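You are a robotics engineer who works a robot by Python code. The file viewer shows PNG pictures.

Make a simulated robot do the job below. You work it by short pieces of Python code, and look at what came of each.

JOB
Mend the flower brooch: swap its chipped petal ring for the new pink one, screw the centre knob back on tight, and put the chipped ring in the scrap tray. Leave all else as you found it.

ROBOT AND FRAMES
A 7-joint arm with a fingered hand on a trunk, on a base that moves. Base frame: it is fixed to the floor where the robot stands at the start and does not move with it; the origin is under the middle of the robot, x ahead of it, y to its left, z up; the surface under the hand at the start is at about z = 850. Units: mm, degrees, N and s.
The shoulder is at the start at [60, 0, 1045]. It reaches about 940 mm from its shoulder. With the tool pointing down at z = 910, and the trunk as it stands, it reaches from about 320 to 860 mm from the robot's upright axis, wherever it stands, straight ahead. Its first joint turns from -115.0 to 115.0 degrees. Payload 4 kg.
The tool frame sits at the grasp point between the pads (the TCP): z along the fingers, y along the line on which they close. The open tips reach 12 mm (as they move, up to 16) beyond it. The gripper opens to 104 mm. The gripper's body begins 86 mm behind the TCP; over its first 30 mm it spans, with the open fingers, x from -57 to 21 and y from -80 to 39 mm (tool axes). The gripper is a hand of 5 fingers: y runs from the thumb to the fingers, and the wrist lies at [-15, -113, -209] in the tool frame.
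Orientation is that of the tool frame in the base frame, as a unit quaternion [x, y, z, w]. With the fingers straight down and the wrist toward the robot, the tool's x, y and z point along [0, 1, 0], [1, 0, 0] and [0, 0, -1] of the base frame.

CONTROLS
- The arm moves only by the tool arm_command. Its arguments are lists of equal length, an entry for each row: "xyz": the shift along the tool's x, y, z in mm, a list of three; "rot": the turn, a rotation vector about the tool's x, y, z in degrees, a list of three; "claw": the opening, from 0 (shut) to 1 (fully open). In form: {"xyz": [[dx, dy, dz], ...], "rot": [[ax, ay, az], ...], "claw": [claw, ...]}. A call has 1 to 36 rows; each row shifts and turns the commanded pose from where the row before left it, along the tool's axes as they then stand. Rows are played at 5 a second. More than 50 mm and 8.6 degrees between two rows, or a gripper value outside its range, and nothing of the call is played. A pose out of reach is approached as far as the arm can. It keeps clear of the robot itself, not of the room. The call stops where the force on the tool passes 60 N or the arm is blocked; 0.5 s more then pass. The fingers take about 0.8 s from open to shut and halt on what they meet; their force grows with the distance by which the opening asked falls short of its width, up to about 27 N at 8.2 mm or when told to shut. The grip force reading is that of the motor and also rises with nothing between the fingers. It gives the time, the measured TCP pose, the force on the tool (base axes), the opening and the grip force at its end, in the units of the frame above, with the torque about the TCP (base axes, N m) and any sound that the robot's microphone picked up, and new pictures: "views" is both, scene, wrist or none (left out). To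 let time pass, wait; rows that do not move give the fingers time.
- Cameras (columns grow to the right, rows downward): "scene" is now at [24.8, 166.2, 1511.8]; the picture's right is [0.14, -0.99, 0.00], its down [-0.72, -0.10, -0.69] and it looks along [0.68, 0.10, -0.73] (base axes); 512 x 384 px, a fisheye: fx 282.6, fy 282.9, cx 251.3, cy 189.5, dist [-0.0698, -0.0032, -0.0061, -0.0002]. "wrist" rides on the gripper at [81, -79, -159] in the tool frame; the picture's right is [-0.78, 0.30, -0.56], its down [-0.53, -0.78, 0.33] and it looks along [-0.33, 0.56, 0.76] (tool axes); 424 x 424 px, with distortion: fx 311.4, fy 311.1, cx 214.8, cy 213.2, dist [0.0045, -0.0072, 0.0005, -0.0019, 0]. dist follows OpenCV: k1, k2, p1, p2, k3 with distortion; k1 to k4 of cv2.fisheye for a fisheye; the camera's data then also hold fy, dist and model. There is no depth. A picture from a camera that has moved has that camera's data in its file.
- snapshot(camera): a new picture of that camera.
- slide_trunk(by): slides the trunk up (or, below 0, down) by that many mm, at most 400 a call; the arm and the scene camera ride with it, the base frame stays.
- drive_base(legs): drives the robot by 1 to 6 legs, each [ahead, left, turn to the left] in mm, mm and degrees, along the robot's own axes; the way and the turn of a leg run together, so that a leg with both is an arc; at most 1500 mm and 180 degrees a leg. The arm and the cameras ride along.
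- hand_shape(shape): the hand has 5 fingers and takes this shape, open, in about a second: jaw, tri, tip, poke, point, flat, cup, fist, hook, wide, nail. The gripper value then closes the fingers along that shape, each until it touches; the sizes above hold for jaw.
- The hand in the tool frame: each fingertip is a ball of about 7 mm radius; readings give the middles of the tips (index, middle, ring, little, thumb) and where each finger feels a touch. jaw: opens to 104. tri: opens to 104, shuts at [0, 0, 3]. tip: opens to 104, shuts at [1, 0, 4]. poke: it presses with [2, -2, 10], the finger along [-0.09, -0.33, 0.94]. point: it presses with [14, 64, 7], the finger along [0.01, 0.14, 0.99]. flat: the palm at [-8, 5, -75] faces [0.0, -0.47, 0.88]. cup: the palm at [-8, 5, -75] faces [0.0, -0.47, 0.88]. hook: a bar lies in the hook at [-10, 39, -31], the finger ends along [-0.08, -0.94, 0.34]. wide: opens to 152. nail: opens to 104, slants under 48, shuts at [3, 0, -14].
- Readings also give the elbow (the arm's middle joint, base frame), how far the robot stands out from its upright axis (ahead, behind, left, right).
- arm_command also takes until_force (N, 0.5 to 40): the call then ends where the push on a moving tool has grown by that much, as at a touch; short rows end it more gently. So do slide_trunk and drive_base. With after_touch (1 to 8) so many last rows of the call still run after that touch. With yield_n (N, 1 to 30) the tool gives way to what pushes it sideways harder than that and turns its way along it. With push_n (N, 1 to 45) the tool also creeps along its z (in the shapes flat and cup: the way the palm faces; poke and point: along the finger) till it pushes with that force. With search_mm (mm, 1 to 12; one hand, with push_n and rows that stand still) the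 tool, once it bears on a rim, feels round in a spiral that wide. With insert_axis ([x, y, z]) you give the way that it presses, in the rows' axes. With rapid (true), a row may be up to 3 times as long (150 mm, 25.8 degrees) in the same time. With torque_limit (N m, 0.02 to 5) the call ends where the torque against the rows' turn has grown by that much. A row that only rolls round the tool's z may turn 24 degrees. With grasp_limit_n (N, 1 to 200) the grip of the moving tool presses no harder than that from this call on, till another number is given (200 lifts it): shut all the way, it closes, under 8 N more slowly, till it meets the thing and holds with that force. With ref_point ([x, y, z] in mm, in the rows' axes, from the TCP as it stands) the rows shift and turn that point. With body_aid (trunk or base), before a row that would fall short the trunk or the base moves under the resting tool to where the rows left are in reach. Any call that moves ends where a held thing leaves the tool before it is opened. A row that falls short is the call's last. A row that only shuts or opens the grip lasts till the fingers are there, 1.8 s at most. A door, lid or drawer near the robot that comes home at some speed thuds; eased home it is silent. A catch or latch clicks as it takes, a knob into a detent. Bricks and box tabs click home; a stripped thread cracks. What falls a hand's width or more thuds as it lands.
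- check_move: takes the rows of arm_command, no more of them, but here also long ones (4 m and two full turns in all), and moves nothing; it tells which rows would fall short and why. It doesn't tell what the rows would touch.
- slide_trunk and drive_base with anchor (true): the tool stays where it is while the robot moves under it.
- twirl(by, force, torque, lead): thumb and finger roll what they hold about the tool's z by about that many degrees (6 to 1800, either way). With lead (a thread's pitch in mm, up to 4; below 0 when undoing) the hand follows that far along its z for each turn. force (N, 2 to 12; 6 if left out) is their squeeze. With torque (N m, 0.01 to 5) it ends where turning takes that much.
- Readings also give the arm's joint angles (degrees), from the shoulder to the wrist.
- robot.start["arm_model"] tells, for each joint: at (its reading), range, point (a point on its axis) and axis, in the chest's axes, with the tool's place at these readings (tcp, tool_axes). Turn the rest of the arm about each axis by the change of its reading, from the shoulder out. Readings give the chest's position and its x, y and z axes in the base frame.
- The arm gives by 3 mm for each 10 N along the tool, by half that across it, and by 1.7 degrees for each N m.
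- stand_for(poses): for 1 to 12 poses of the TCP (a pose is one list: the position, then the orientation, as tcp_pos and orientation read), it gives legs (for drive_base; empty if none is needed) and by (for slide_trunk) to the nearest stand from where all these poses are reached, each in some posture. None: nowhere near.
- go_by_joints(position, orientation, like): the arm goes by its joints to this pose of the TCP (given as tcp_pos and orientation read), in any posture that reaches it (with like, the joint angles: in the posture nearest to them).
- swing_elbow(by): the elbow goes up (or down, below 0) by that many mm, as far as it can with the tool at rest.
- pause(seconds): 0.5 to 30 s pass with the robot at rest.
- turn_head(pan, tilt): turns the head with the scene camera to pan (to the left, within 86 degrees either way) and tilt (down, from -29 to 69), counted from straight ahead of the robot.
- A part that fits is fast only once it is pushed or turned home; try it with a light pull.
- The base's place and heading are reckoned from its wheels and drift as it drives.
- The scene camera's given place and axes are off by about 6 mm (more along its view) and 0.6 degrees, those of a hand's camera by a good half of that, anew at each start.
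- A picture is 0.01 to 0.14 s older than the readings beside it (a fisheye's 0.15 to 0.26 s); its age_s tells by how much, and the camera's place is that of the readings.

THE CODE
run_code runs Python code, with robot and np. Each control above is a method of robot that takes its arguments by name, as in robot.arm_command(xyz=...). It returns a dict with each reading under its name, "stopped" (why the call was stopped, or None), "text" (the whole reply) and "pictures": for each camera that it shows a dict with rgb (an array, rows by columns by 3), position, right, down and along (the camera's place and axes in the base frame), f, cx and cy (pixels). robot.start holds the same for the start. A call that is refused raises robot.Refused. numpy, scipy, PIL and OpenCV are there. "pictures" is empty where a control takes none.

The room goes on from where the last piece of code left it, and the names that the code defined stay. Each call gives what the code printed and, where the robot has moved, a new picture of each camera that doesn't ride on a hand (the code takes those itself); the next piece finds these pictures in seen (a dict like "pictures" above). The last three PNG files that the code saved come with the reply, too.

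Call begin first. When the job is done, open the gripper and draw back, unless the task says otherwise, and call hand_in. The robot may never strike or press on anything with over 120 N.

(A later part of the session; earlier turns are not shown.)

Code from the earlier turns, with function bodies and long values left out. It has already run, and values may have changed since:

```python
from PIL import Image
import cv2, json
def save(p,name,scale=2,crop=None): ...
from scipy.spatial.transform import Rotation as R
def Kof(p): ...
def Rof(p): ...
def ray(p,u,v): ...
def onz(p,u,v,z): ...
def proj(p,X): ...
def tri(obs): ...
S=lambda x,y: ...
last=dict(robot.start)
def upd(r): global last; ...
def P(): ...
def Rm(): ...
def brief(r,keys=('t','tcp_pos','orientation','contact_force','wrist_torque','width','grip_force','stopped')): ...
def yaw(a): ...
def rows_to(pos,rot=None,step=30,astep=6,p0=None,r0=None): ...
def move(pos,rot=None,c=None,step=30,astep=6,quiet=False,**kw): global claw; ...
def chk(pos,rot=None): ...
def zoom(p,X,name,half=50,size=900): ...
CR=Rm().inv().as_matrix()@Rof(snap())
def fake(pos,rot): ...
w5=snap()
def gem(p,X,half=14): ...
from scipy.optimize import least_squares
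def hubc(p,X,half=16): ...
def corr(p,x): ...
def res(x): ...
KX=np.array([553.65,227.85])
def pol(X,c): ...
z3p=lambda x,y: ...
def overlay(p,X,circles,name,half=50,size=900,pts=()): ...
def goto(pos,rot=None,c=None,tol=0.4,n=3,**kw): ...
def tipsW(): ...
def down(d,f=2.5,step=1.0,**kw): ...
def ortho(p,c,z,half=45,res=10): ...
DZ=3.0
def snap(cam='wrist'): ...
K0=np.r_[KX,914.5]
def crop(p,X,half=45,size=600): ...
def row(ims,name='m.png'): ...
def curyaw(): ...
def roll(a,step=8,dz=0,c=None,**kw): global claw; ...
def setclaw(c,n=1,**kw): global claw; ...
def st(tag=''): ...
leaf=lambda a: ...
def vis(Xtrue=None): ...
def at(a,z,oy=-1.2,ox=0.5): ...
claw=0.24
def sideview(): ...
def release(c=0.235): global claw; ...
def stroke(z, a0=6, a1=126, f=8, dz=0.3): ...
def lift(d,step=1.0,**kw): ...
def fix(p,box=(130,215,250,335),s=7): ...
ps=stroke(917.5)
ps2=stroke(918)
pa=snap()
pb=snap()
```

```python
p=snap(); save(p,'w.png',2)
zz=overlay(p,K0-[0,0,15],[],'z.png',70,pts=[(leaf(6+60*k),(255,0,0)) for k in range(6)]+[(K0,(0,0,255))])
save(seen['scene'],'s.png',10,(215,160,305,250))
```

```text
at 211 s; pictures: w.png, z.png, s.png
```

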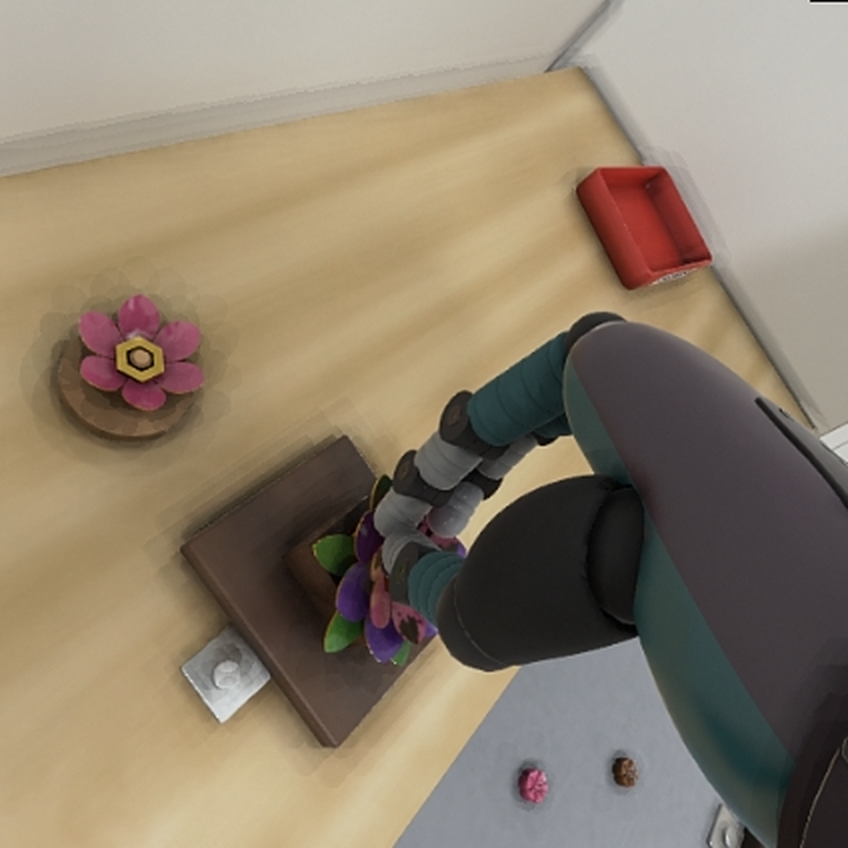

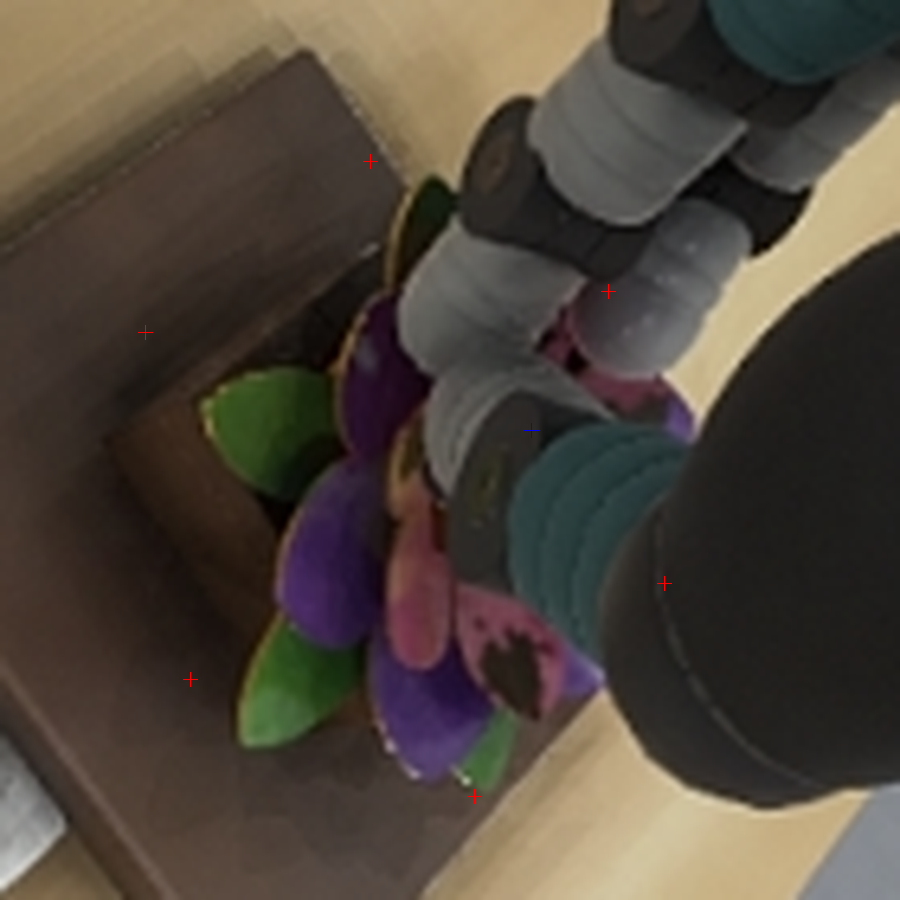

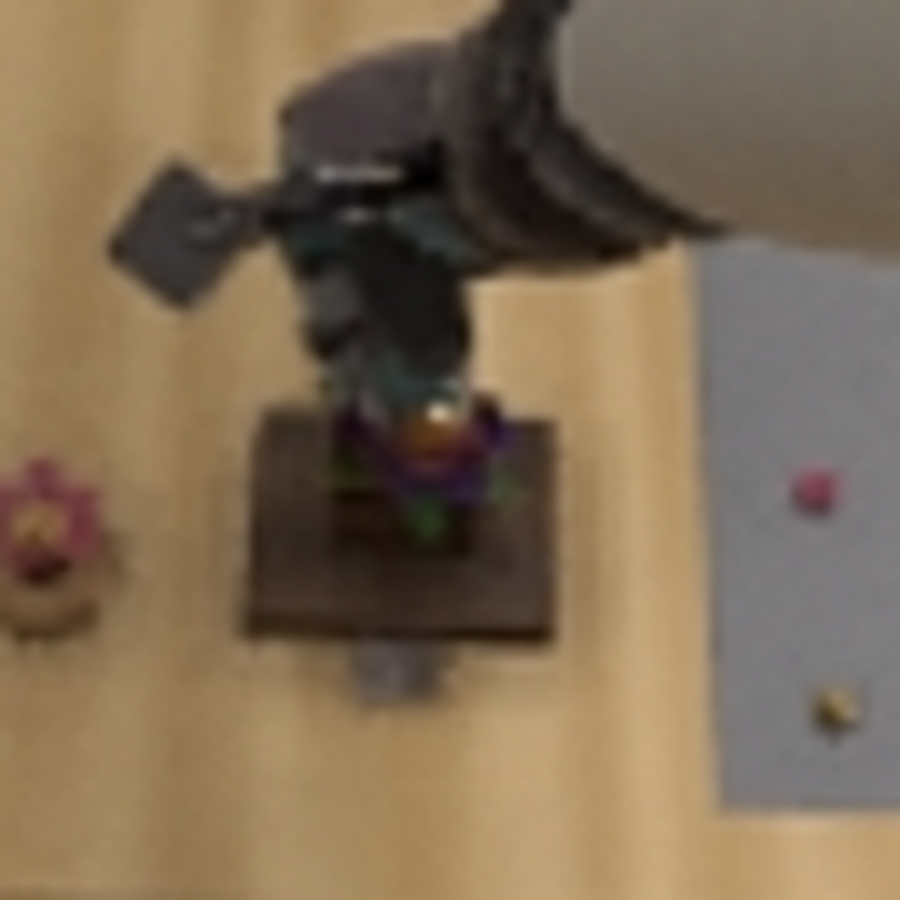

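```python
claw=0.06
ims=[]
for i in range(3):
    lift(3,step=0.75); st(); ims.append(fix(snap(),s=5))
row(ims)
```

```text
t 214.3 p [551.7 230.1 924.1] yaw 31.8 F [0.2, -0.1, 0.1] T [-0.01, -0.02, 0.02] w 9.6 g 8.0 tips [7.5, 4.0, 2.8] [1.2, -5.8, -0.3] touch [[-4.6, 11.2, 10.6]]  
 t 216.1 p [550.2 232.  927.5] yaw 31.8 F [0.5, 0.8, -0.3] T [0.01, -0.01, 0.01] w 6.0 g 0.0 tips [7.7, 9.6, 3.8] [0.0, -10.6, 3.5] touch [[-6.7, 8.9, 12.7]]  
 t 217.1 p [552.7 231.5 928. ] yaw 31.8 F [-0.7, -0.3, -1.1] T [-0.01, -0.01, 0.01] w 6.5 g 0.0 tips [7.7, 9.6, 3.8] [0.0, -10.6, 3.5] touch []
at 217 s; pictures: scene, m.png
```

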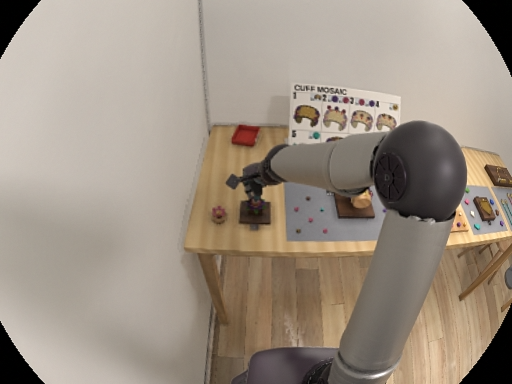

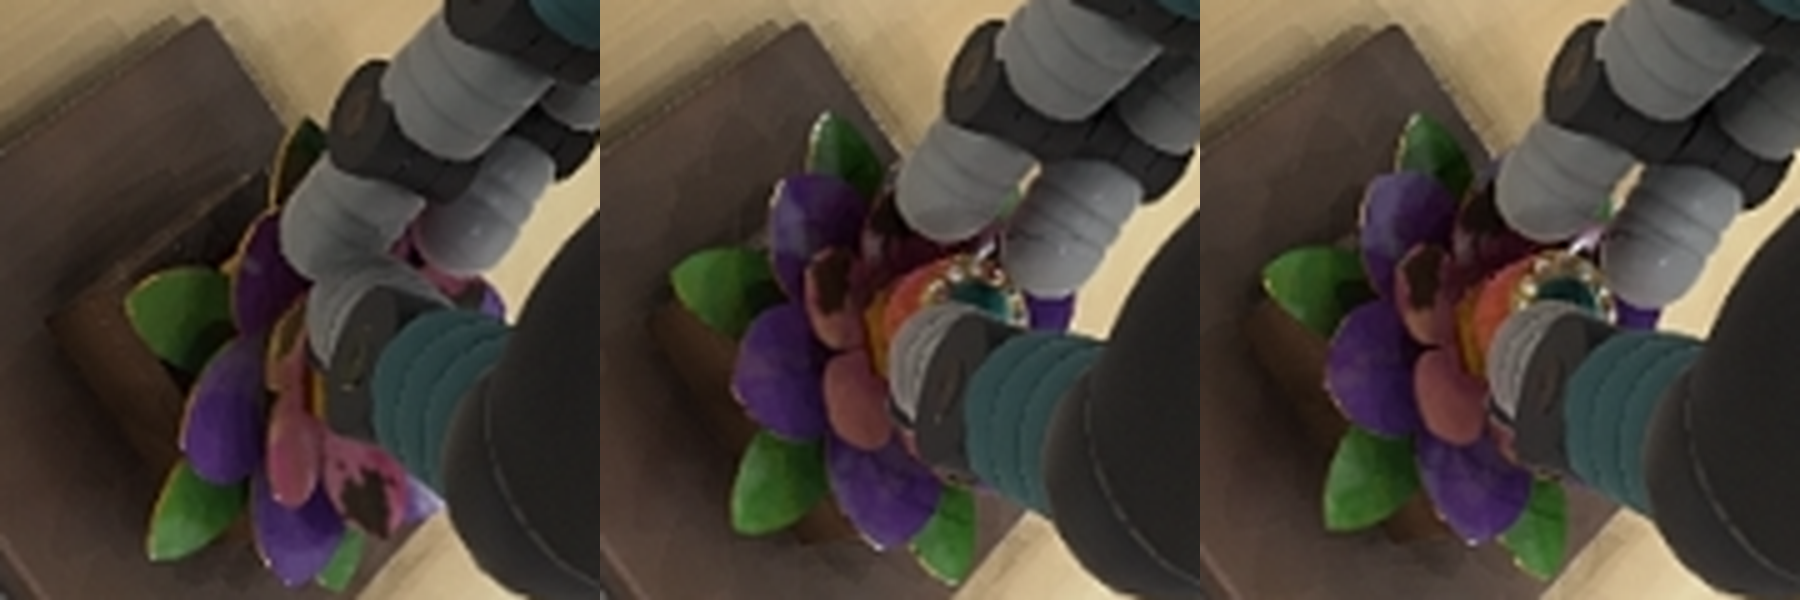

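```python
lift(20,step=4)
claw=0.4
V=[]
for a in (66,6):
    move(np.r_[KX,952],yaw(a),quiet=True); V.append(snap())
sv2=sideview(); V.append(sv2)
print(tri([(p,*gem(p,K0)) for p in V]))
ims=[]
for i,p in enumerate(V):
    overlay(p,K0-[0,0,15],[],'z.png',55,600,pts=[(leaf(6+60*k),(255,0,0)) for k in range(6)]+[(K0,(0,0,255))]); ims.append(np.array(Image.open('z.png')))
row(ims)
row([crop(w5,K0-[0,0,18],50,800),crop(sv2,K0-[0,0,15],50,800)],'z.png')
```

```text
{'t': 226.4, 'tcp_pos': [439.0, 206.0, 882.8], 'orientation': [0.676, 0.737, 0.001, -0.001], 'contact_force': [0.6, 0.0, -0.8], 'wrist_torque': [0.03, 0.02, 0.0], 'width': 41.1, 'grip_force': 0.0, 'stopped': None}
(array([554.64, 228.48, 914.37]), [0.73, 0.92, 0.77])
at 228 s; pictures: scene, m.png, z.png
```

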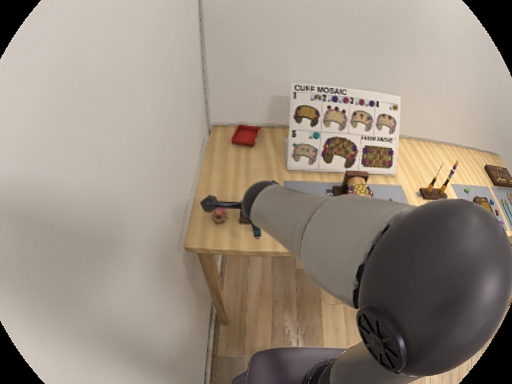

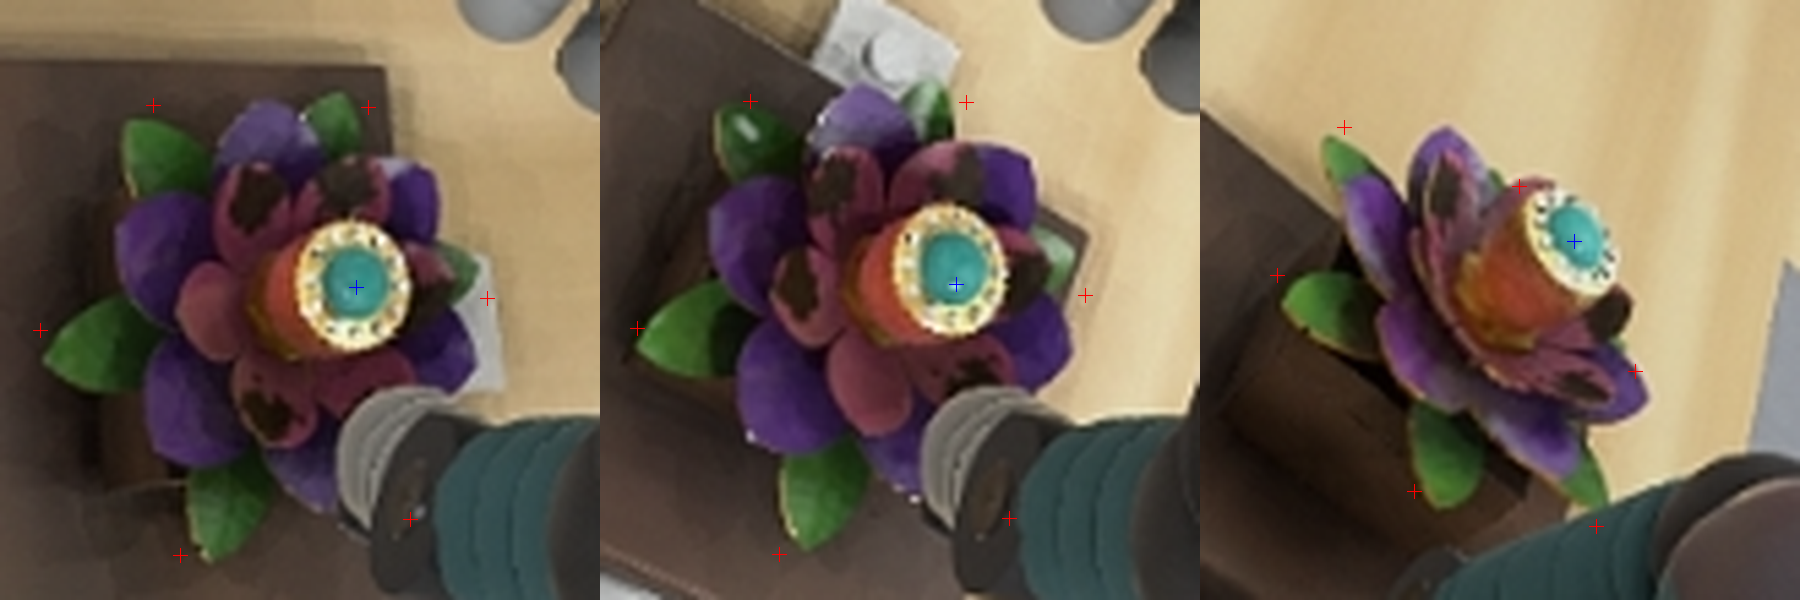

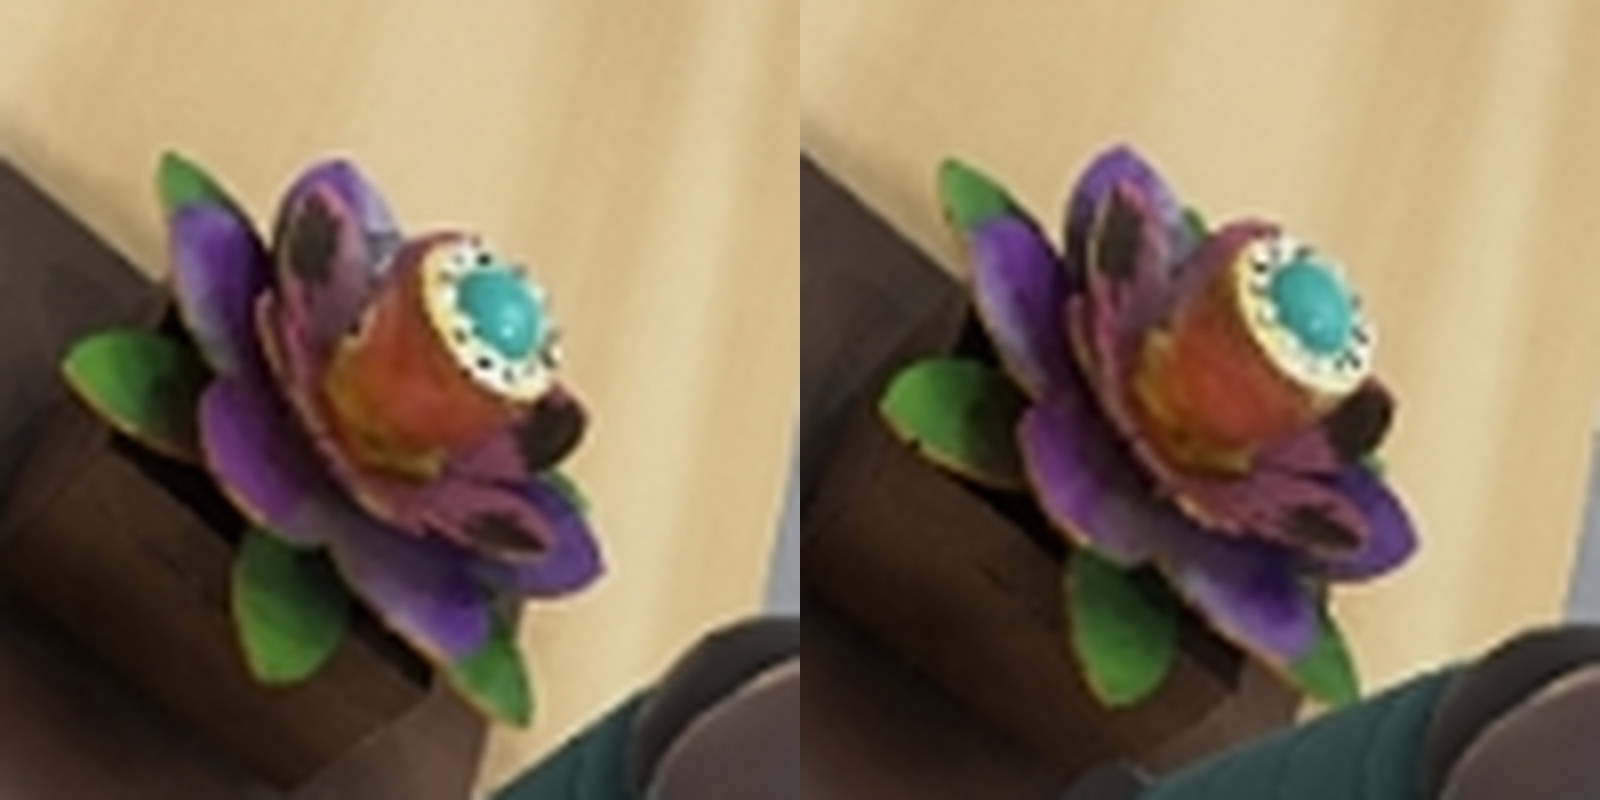

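```python
class Cm: pass
C=Cm(); C.p=P(); C.r=Rm(); C.n=1
def fuse(r,free=True):
    if r['stopped']:
        C.p=P();C.r=Rm();C.n=1; return
    if free:
        C.n=min(C.n+1,10); a=1/C.n
        C.p=C.p+a*(P()-C.p); C.r=C.r*R.from_rotvec(a*(C.r.inv()*Rm()).as_rotvec())
def path(wps,claws=None,free=True,**kw):
    global claw
    xyz=[];rots=[];p=C.p;rr=C.r
    for q,rq in wps:
        xyz.append(rr.inv().apply(np.array(q,float)-p).tolist()); rots.append(np.degrees((rr.inv()*rq).as_rotvec()).tolist()); p=np.array(q,float);rr=rq
    claws=claws or [claw]*len(wps)
    for i in range(0,len(xyz),36):
        r=upd(robot.arm_command(xyz=xyz[i:i+36],rot=rots[i:i+36],claw=list(claws[i:i+36]),**kw))
        if r['stopped']: break
    claw=claws[-1]; C.p=p;C.r=rr; C.e=P()-p; fuse(r,free); return r
def go(pos,rot=None,c=None,step=25,astep=6,**kw):
    global claw
    if c is not None: claw=c
    rot=C.r if rot is None else rot; d=np.array(pos,float)-C.p; rv=(C.r.inv()*rot).as_rotvec()
    n=int(max(1,np.ceil(np.linalg.norm(d)/step),np.ceil(np.degrees(np.linalg.norm(rv))/astep)))
    return path([(C.p+d*(i+1)/n,C.r*R.from_rotvec(rv*(i+1)/n)) for i in range(n)],**kw)
def csnap():
    p=dict(robot.snapshot(camera='wrist')['pictures']['wrist']); 
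    M=C.r.as_matrix()@CR
    p.update(position=C.p+C.r.apply(CAMT),right=M[:,0],down=M[:,1],along=M[:,2],C=(C.p.copy(),C.r)); return p
# camera mount in tool frame from the given data
ps=[];rs=[]
def mount():
    q=robot.snapshot(camera='wrist')['pictures']['wrist']; ps.append(Rm().inv().apply(np.array(q['position'])-P())); rs.append(R.from_matrix(Rm().inv().as_matrix()@Rof(q)))
mount(); CAMT=ps[0]+[0,0,-DZ]
log=[]
go(np.r_[KX,950],yaw(40),c=0.26)
for a,z in [(40,945),(40,940),(40,935),(40,940),(40,935),(70,935),(100,935),(130,935),(148,935),(100,935),(40,935),(40,940),(40,935)]:
    go(np.r_[KX,z],yaw(a),astep=4); mount(); p=csnap(); log.append(p)
    print(a,z,'read-cmd',C.e,'gem',onz(p,*gem(p,K0),915.5)[:2],last['joint angles'])
print(np.array(ps).mean(0),np.array(ps).std(0))
```

```text
40 945 read-cmd [-0.45 -1.55  0.6 ] gem [553.85 228.92] [-2.5, 27.2, 20.8, 99.6, 10.5, 20.0, -30.4]
40 940 read-cmd [-0.05 -1.95 -1.8 ] gem [553.85 228.47] [-2.1, 28.0, 21.2, 99.7, 10.5, 19.5, -31.1]
40 935 read-cmd [-0.65 -0.85 -0.7 ] gem [553.09 227.94] [-2.3, 28.4, 21.2, 99.8, 10.4, 19.0, -31.1]
40 940 read-cmd [ 0.25 -0.75 -0.8 ] gem [553.33 228.22] [-2.3, 28.0, 21.2, 99.6, 10.4, 19.6, -30.9]
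40 935 read-cmd [ 1.15  0.65 -0.6 ] gem [553.2  227.65] [-2.4, 28.5, 21.1, 99.7, 10.3, 18.9, -31.0]
70 935 read-cmd [ 0.85 -0.45  0.1 ] gem [552.79 227.22] [14.5, 39.0, 40.7, 90.6, 9.7, 35.5, -62.1]
100 935 read-cmd [ 0.65 -0.65 -0.1 ] gem [553.12 226.89] [14.9, 49.5, 46.9, 76.7, 3.2, 58.5, -83.2]
130 935 read-cmd [1.35 0.15 0.2 ] gem [552.97 225.48] [8.2, 58.8, 49.4, 60.4, -4.4, 82.7, -102.2]
148 935 read-cmd [ 0.45 -0.05  0.4 ] gem [554.24 226.08] [3.0, 62.9, 49.8, 51.4, -9.6, 96.0, -114.5]
100 935 read-cmd [ 0.25 -0.05  0.3 ] gem [553.87 226.6 ] [14.9, 49.5, 46.9, 76.7, 3.4, 58.6, -83.5]
40 935 read-cmd [0.65 0.35 0.4 ] gem [553.56 227.46] [-2.5, 28.5, 21.2, 99.7, 9.6, 18.9, -29.9]
40 940 read-cmd [1.45 0.05 1.2 ] gem [553.26 227.88] [-2.5, 28.0, 21.0, 99.5, 9.6, 19.6, -29.7]
40 935 read-cmd [ 1.15  1.45 -1.  ] gem [553.62 227.21] [-2.7, 28.6, 21.0, 99.6, 9.5, 18.8, -29.7]
[  81.68  -78.27 -158.89] [0.57 0.78 0.89]
at 249 s; pictures: scene
```

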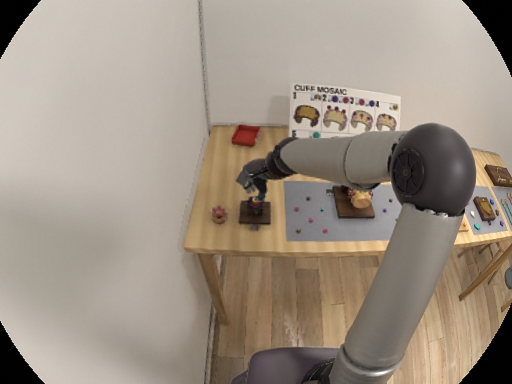

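```python
print('CAMT was',CAMT)
q=robot.snapshot(camera='wrist'); print([k for k in q.keys()], q.get('tcp_pos'),last['tcp_pos'])
CRm=R.concatenate(rs).mean().as_matrix(); print(np.degrees((R.from_matrix(CRm).inv()*R.from_matrix(CR)).as_rotvec()))
CR=CRm; CAMT=np.array([81.2,-78.7,-159-DZ])
def recam(p,t=None):
    cp,cr=p['C']; q=dict(p); M=cr.as_matrix()@CR
    q.update(position=cp+cr.apply(CAMT if t is None else t),right=M[:,0],down=M[:,1],along=M[:,2]); return q
obs=[(p,gem(p,K0+[0,0,1])) for p in log]
def res(x):
    o=[]
    for p,uv in obs[2:]: o+=list(proj(recam(p,CAMT+np.r_[x[:2],0]),np.r_[x[2:4],915.5])[0]-uv)
    return o
s=least_squares(res,np.r_[0,0,KX]); print(s.x,s.fun)
```

```text
CAMT was [  81.48  -79.05 -162.14]
['stopped', 'text', 'taken', 'pictures'] None [554.8, 229.3, 934.0]
[ 0.12  0.07 -0.06]
[ -1.12   0.58 554.31 227.02] [ 0.39  0.12  0.28  0.65  0.1  -0.21  0.4   0.15 -0.17  0.49  1.02  0.53
 -0.34 -0.45 -0.78 -0.54 -0.42 -0.27  0.17  0.14 -0.64 -0.58]
at 249 s; pictures: none, as the robot has not moved
```

```python
CAMT=CAMT+[-1.1,0.6,0]; KX=np.array([554.3,227.0]); GZ=915.5
GO=np.array([-0.8,1.0,0])   # knob centre in the tool frame in the tri grip
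def kat(a,z,k=None): return np.r_[KX if k is None else k,z]-yaw(a).apply(GO)
def hold(c,n=1,**kw): return path([(C.p,C.r)]*n,[c]*n,free=False,**kw)
def seeknob():
    p=csnap(); g=onz(p,*gem(p,np.r_[KX,GZ],18),GZ)[:2]; return p,g
def gripknob(a,z,f=8):
    go(kat(a,928),yaw(a),c=0.245,astep=8)
    p,g=seeknob(); print('knob seen at',g)
    assert np.linalg.norm(g-KX)<3, 'knob off'
    k=0.7*g+0.3*KX
    r=go(kat(a,z,k),step=2,until_force=3); assert not r['stopped'], r['stopped']
    p2,g2=seeknob(); print('  low',g2,'read-cmd',C.e)
    hold(0.0,3,grasp_limit_n=f); st('shut')
    t=[t for t in (last.get('touch') or []) if t]
    assert len(t)==3 and max(x[2] for x in t)<8, 'bad grip'
    return k,p2
def turnknob(a0,a1,z0,z1,k,step=3,**kw):
    n=int(np.ceil(abs(a1-a0)/step))
    return path([(kat(a0+(a1-a0)*(i+1)/n,z0+(z1-z0)*(i+1)/n,k),yaw(a0+(a1-a0)*(i+1)/n)) for i in range(n)],free=False,**kw)
def letgo():
    path([(C.p,C.r)]*5,[0.08,0.12,0.16,0.2,0.245],free=False)
    go(np.r_[C.p[:2],932],step=4)
k,p0=gripknob(40,917)
PP=[csnap()]
for a in (40,47.5,55,62.5):
    turnknob(a,a+7.5,917,917,k,step=2.5); st(); PP.append(csnap())
row([fix(q,(172,255,232,315),6) for q in PP])
```

```text
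knob seen at [555.18 226.48]
  low [554.58 227.21] read-cmd [ 1.76  0.79 -0.1 ]
shut t 253.2 p [555.3 227.6 916.9] yaw 39.9 F [0.1, -0.3, 0.1] T [0.02, 0.01, 0.01] w 13.1 g 5.6 tips [9.1, 17.8, 3.5] [-0.6, -12.0, 3.5] touch [[10.6, 19.3, 11.9], [-5.9, 7.6, 4.4], [-1.0, -6.7, 2.6]]  
Traceback (most recent call last):
  File "code37", line 25, in <module>
    k,p0=gripknob(40,917)
         ~~~~~~~~^^^^^^^^
  File "code37", line 17, in gripknob
    assert len(t)==3 and max(x[2] for x in t)<8, 'bad grip'
           ^^^^^^^^^^^^^^^^^^^^^^^^^^^^^^^^^^^^
AssertionError: bad grip
at 253 s; pictures: scene
```

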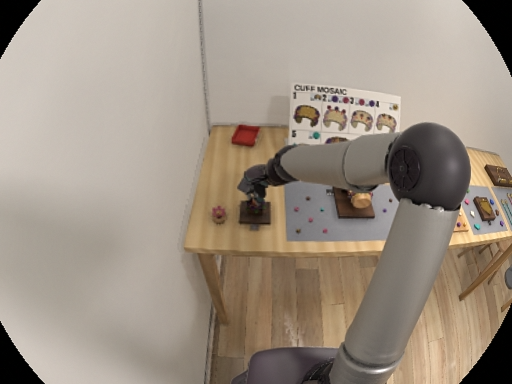

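```python
letgo()
ZG=918.5
k,p0=gripknob(40,ZG)
PP=[csnap()]
for a in (40,47.5,55,62.5):
    turnknob(a,a+7.5,ZG,ZG,k,step=2.5); st(); PP.append(csnap())
row([fix(q,(172,255,232,315),6) for q in PP])
```

```text
knob seen at [554.5  227.35]
  low [554.58 228.06] read-cmd [ 0.94 -0.51  1.  ]
shut t 260.9 p [554.  226.6 919.2] yaw 39.9 F [0.5, 0.0, -0.4] T [0.02, 0.02, -0.02] w 9.8 g 8.2 tips [8.8, 10.1, 3.9] [0.3, -12.2, 2.1] touch [[5.9, 6.6, 3.7], [-5.7, 6.8, 4.2], [0.0, -6.6, 4.4]]  
 t 262.2 p [553.8 227.  919.8] yaw 47.3 F [-0.6, -0.2, 0.3] T [-0.01, 0.0, -0.02] w 9.9 g 7.9 tips [8.8, 10.1, 3.9] [0.3, -12.2, 2.1] touch [[4.4, 6.3, 4.7], [-5.8, 7.8, 4.0], [0.6, -6.6, 4.5]]  
 t 263.2 p [553.8 226.8 919.6] yaw 55.0 F [0.0, -0.2, 0.0] T [-0.05, 0.01, 0.0] w 9.9 g 8.2 tips [8.8, 10.1, 3.9] [0.3, -12.2, 2.1] touch [[4.3, 6.7, 4.7], [-6.3, 7.4, 3.6], [0.1, -6.9, 3.7]]  
 t 264.3 p [552.7 225.9 918.3] yaw 62.5 F [-0.9, 0.1, 0.0] T [0.0, 0.0, 0.04] w 9.8 g 8.4 tips [8.8, 10.1, 3.9] [0.3, -12.2, 2.1] touch [[5.3, 6.7, 3.6], [-5.6, 7.4, 3.7], [-0.6, -5.9, 4.3]]  
 t 265.3 p [553.  226.1 918.3] yaw 69.9 F [1.1, -0.8, -0.5] T [-0.02, -0.01, -0.02] w 10.2 g 5.8 tips [9.5, 11.1, 3.6] [-0.6, -12.9, 2.5] touch [[4.8, 7.6, 4.4], [-6.1, 6.8, 4.4], [0.9, -8.2, 4.2]]
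at 265 s; pictures: scene, m.png
```

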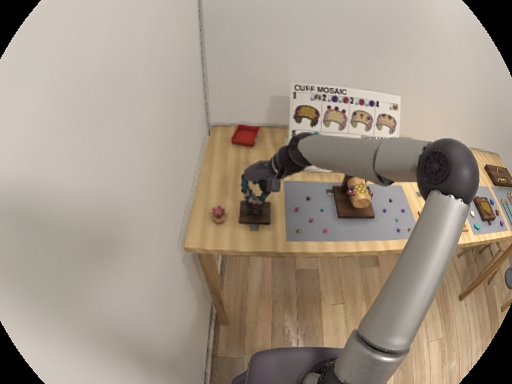

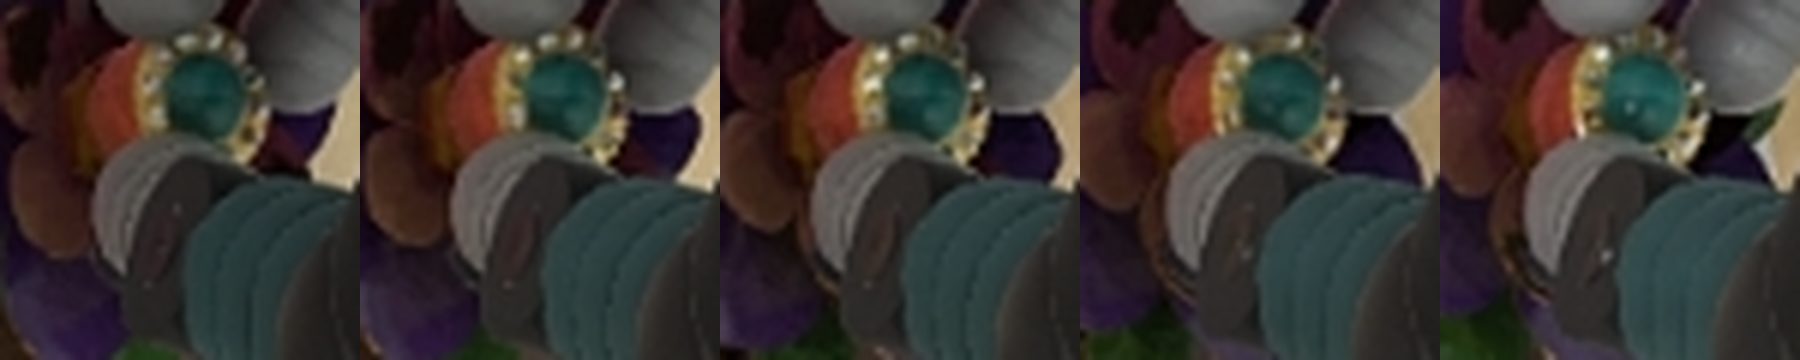

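```python
turnknob(70,148,ZG,ZG+0.2,k); st()
def shift(a,b,box):
    A=cv2.cvtColor(a['rgb'],cv2.COLOR_RGB2GRAY).astype(np.float32);B=cv2.cvtColor(b['rgb'],cv2.COLOR_RGB2GRAY).astype(np.float32)
    x0,y0,x1,y1=box; m=8
    t=cv2.resize(A[y0:y1,x0:x1],None,fx=4,fy=4,interpolation=cv2.INTER_CUBIC); s=cv2.resize(B[y0-m:y1+m,x0-m:x1+m],None,fx=4,fy=4,interpolation=cv2.INTER_CUBIC)
    c=cv2.matchTemplate(s,t,cv2.TM_CCOEFF_NORMED); _,mx,_,l=cv2.minMaxLoc(c); return (l[0]/4-m,l[1]/4-m,round(mx,2))
def lifttest(d=3):
    pa=csnap(); z=C.p[2]; go(C.p+[0,0,d],step=1,free=False); st('up'); pb=csnap()
    print('  petals shift',shift(pa,pb,(160,255,186,305)))
    return pa,pb
pa,pb=lifttest()
row([fix(pa),fix(pb)])
```

```text
t 271.0 p [555.2 227.7 919. ] yaw 147.7 F [0.8, -0.6, 0.7] T [0.0, 0.01, -0.02] w 9.2 g 5.6 tips [9.2, 10.7, 4.3] [-0.6, -12.9, 2.5] touch [[4.7, 7.1, 4.0], [-5.1, 7.5, 4.9], [0.5, -6.7, 3.4]]  
up t 271.9 p [555.3 228.5 920.9] yaw 147.9 F [-0.1, 0.0, -1.3] T [0.0, -0.06, -0.04] w 9.2 g 5.4 tips [9.2, 10.7, 4.3] [-0.6, -12.9, 2.5] touch [[4.7, 6.7, 5.6], [-6.7, 7.6, 4.7], [-0.1, -7.3, 3.6]]  
  petals shift (-0.5, 0.0, 0.93)
at 272 s; pictures: scene, m.png
```

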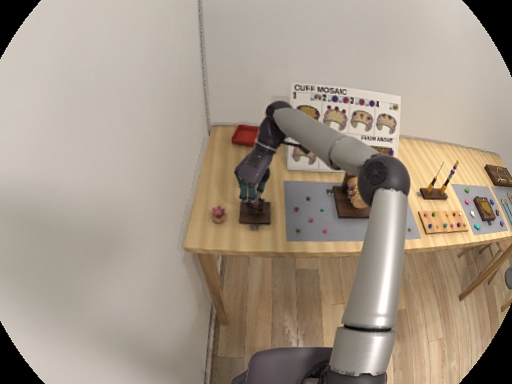

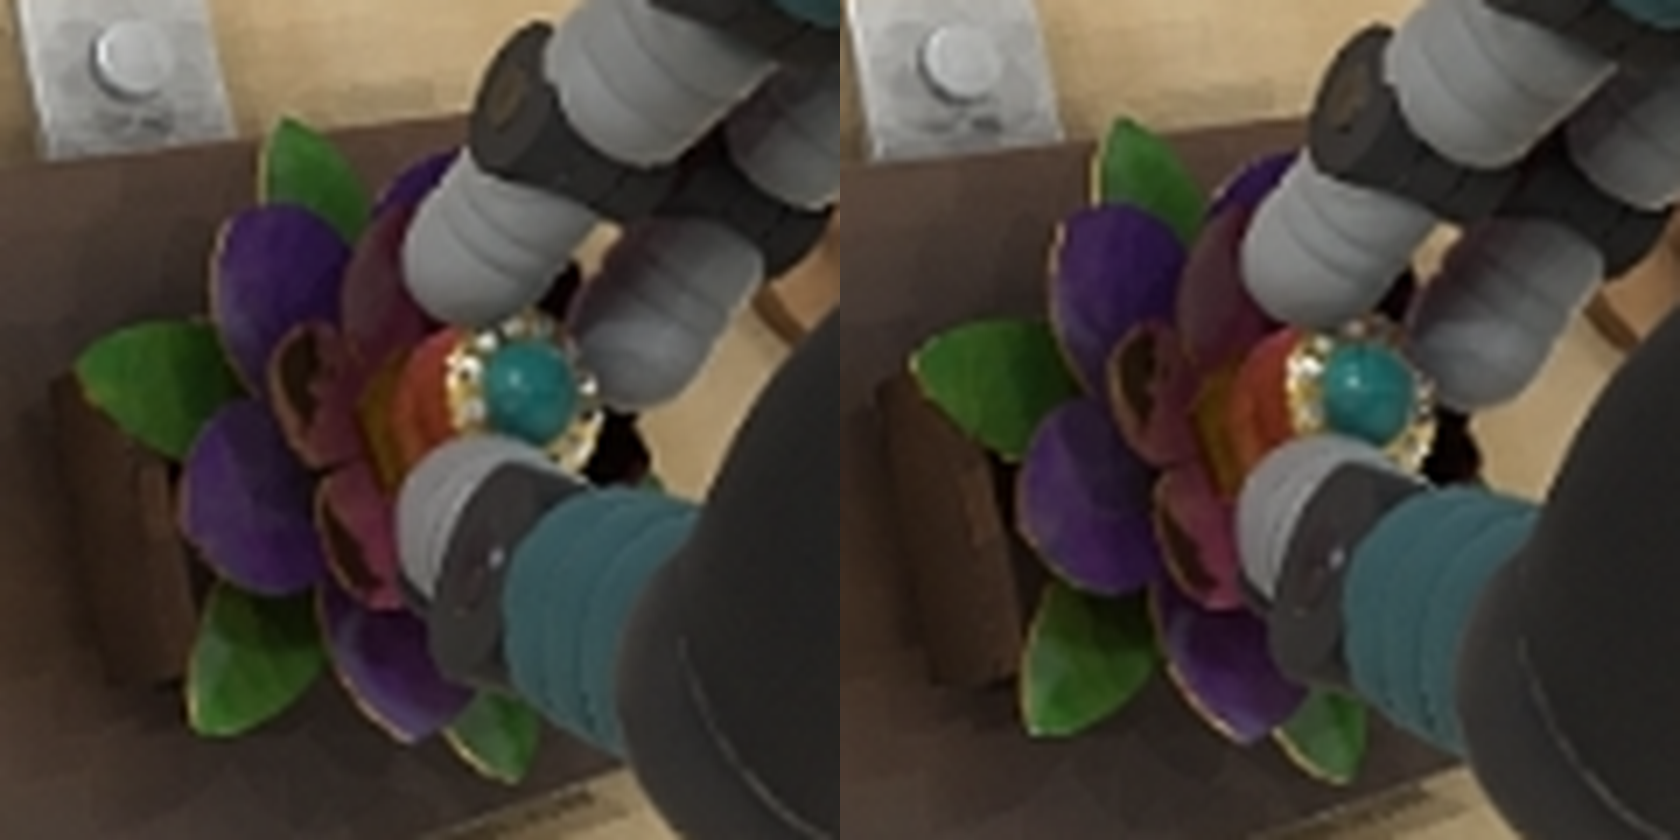

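```python
turned=108
def cycle(nmax):
    global turned,k,ZG,pa,pb,hist
    hist=[]
    for i in range(nmax):
        go(C.p-[0,0,3],step=1,free=False); letgo()
        k,p0=gripknob(40,ZG); hist.append(p0)
        r=turnknob(40,148,ZG,ZG+0.2,k); st('turned'); assert not r['stopped']
        turned+=108
        pa=csnap(); go(C.p+[0,0,3],step=1,free=False); pb=csnap(); s=shift(pa,pb,(160,255,186,305)); print('== total',turned,'shift',s,last['contact_force'])
        if s[0]<-1.2 or abs(s[1])>1.2: break
    row([fix(q,s=5) for q in hist],'a.png'); row([fix(pa),fix(pb)])
cycle(3)
```

```text
knob seen at [554.96 226.29]
  low [554.39 226.59] read-cmd [ 0.82  1.33 -1.2 ]
shut t 283.1 p [554.3 227.7 917.3] yaw 40.2 F [0.2, 0.1, 0.0] T [0.02, 0.0, 0.0] w 8.3 g 8.3 tips [8.9, 10.0, 3.5] [0.7, -12.8, 3.7] touch [[5.2, 5.7, 4.2], [-5.6, 7.6, 4.5], [0.3, -8.0, 4.0]]  
turned t 291.0 p [555.8 228.7 919.5] yaw 147.9 F [-1.3, -1.0, 2.0] T [0.02, -0.01, 0.0] w 7.1 g 8.3 tips [8.9, 10.0, 3.5] [0.7, -12.8, 3.7] touch [[5.3, 6.3, 5.7], [-5.2, 8.8, 4.3], [0.4, -8.2, 4.4]]  
== total 216 shift (-0.25, 0.25, 0.95) [-0.6, 0.5, -1.1]
knob seen at [554.63 225.5 ]
  low [554.89 225.  ] read-cmd [1.65 3.18 0.1 ]
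shut t 302.8 p [554.5 229.  918.2] yaw 40.2 F [0.0, 0.0, -0.1] T [-0.02, 0.03, 0.03] w 10.6 g 5.5 tips [7.6, 7.5, 4.8] [0.0, -13.5, 3.1] touch [[4.4, 6.8, 3.9], [-6.0, 7.2, 3.7], [-0.4, -7.7, 3.3]]  
turned t 310.7 p [555.5 227.7 919. ] yaw 148.1 F [-1.4, -0.9, 2.2] T [0.02, 0.04, -0.02] w 9.8 g 8.0 tips [9.4, 7.7, 3.7] [-0.7, -13.0, 1.7] touch [[4.9, 4.6, 3.4], [-6.2, 6.6, 2.9], [-0.2, -7.5, 1.9]]  
== total 324 shift (-0.25, 0.25, 0.9) [-0.2, -0.3, -0.4]
knob seen at [554.4  225.36]
  low [554.32 224.66] read-cmd [ 1.31  2.08 -0.4 ]
shut t 323.5 p [554.3 227.9 917.8] yaw 40.1 F [0.1, 0.4, -1.6] T [0.0, -0.03, -0.01] w 9.8 g 5.7 tips [8.7, 7.7, 4.8] [0.1, -15.7, 3.0] touch [[5.4, 3.7, 3.6], [-7.3, 6.0, 3.4], [-2.1, -9.0, 3.4]]  
turned t 331.3 p [556.6 228.2 918.5] yaw 147.9 F [-1.7, -0.5, 3.6] T [-0.01, 0.04, -0.05] w 7.8 g 8.3 tips [8.7, 7.7, 4.8] [0.1, -13.8, 2.9] touch [[5.6, 3.7, 5.2], [-5.7, 7.5, 3.7], [-0.8, -8.5, 2.3]]  
== total 432 shift (-0.25, 0.0, 0.92) [-0.8, -0.5, 0.1]
at 332 s; pictures: scene, a.png, m.png
```

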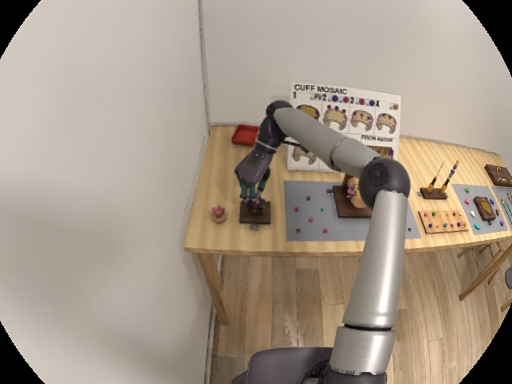

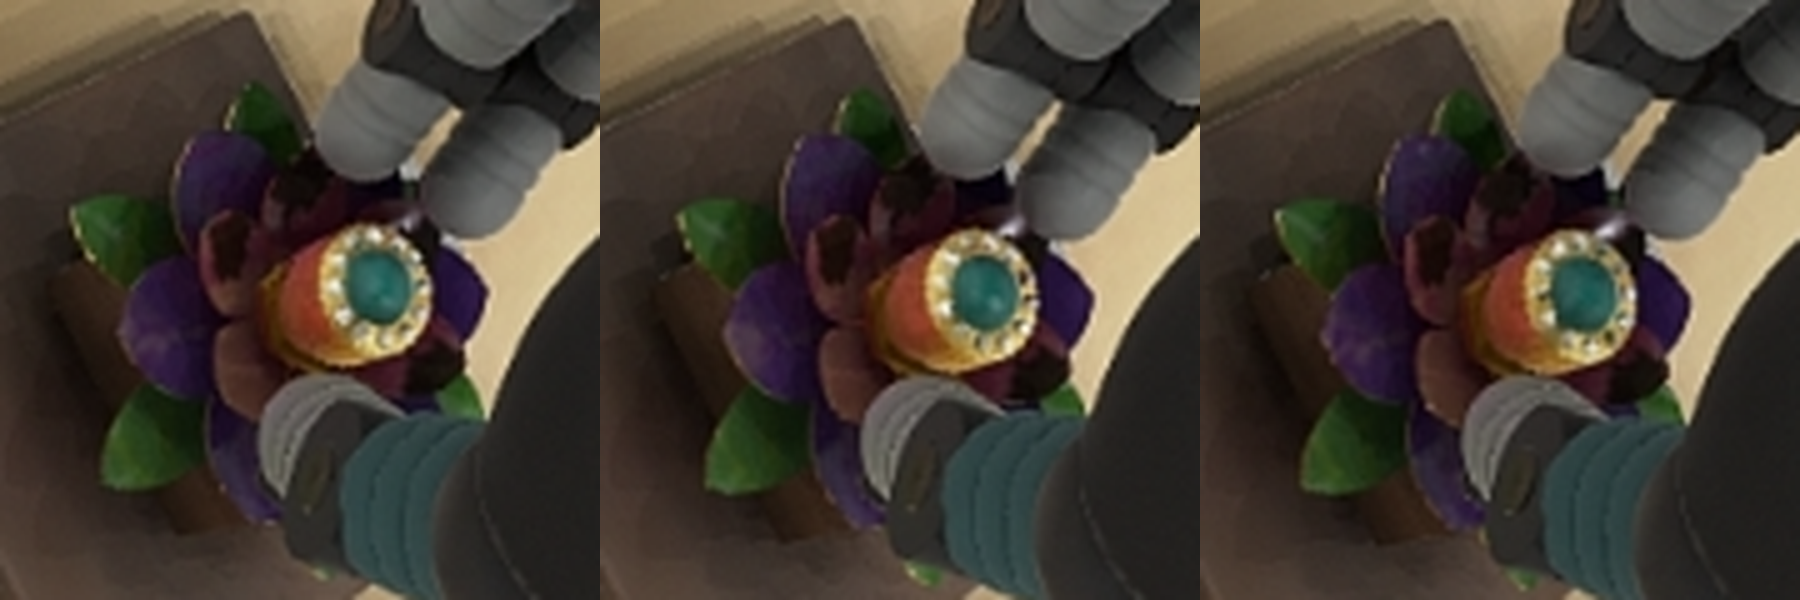

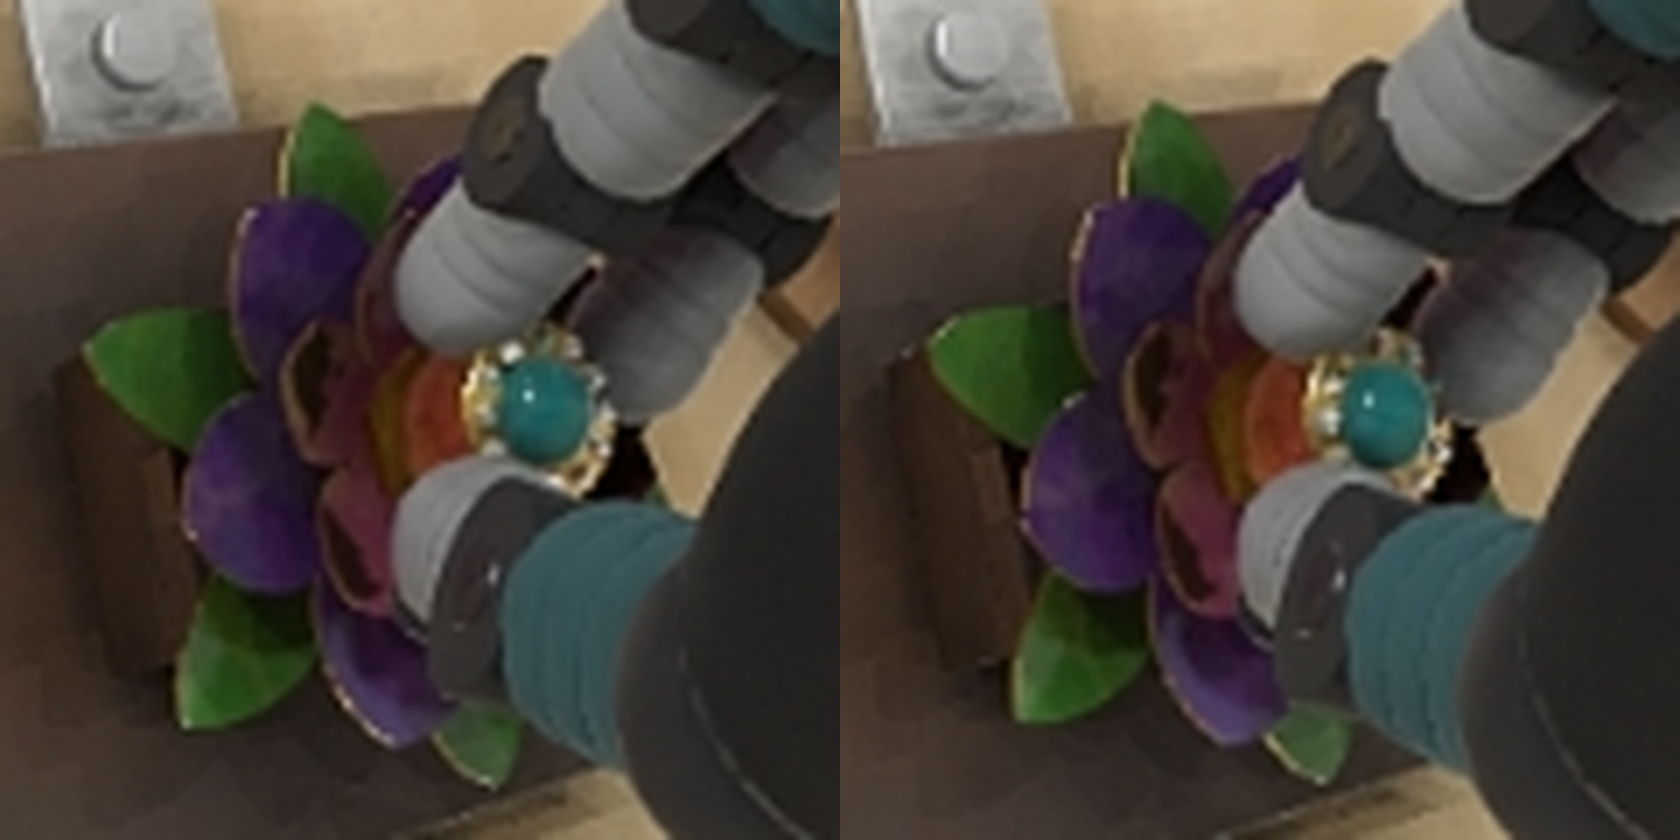

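```python
def fuse(r,free=True):
    if r['stopped']:
        C.p=P();C.r=Rm();C.n=1; return
    if free:
        C.n=min(C.n+1,5); a=1/C.n
        C.p=C.p+a*(P()-C.p); C.r=C.r*R.from_rotvec(a*(C.r.inv()*Rm()).as_rotvec())
go(C.p-[0,0,3],step=1,free=False); letgo(); print(C.e)
def sideview():
    go(np.r_[C.p[:2],max(C.p[2],945)]); go(np.r_[C.p[:2],950],yaw(5),astep=8)
    go([440,205.6,950],yaw(5)); go([440,205.6,883.3],yaw(5)); 
    p=csnap(); print(C.e)
    go([440,205.6,950],yaw(5)); return p
sv3=sideview()
row([crop(w5,K0-[0,0,13],30,600),crop(sv2,K0-[0,0,10],30,600),crop(sv3,K0-[0,0,10],30,600)])
```

```text
[ 2.1   3.25 -1.2 ]
[-0.9  1.2 -1.8]
at 346 s; pictures: scene, m.png
```

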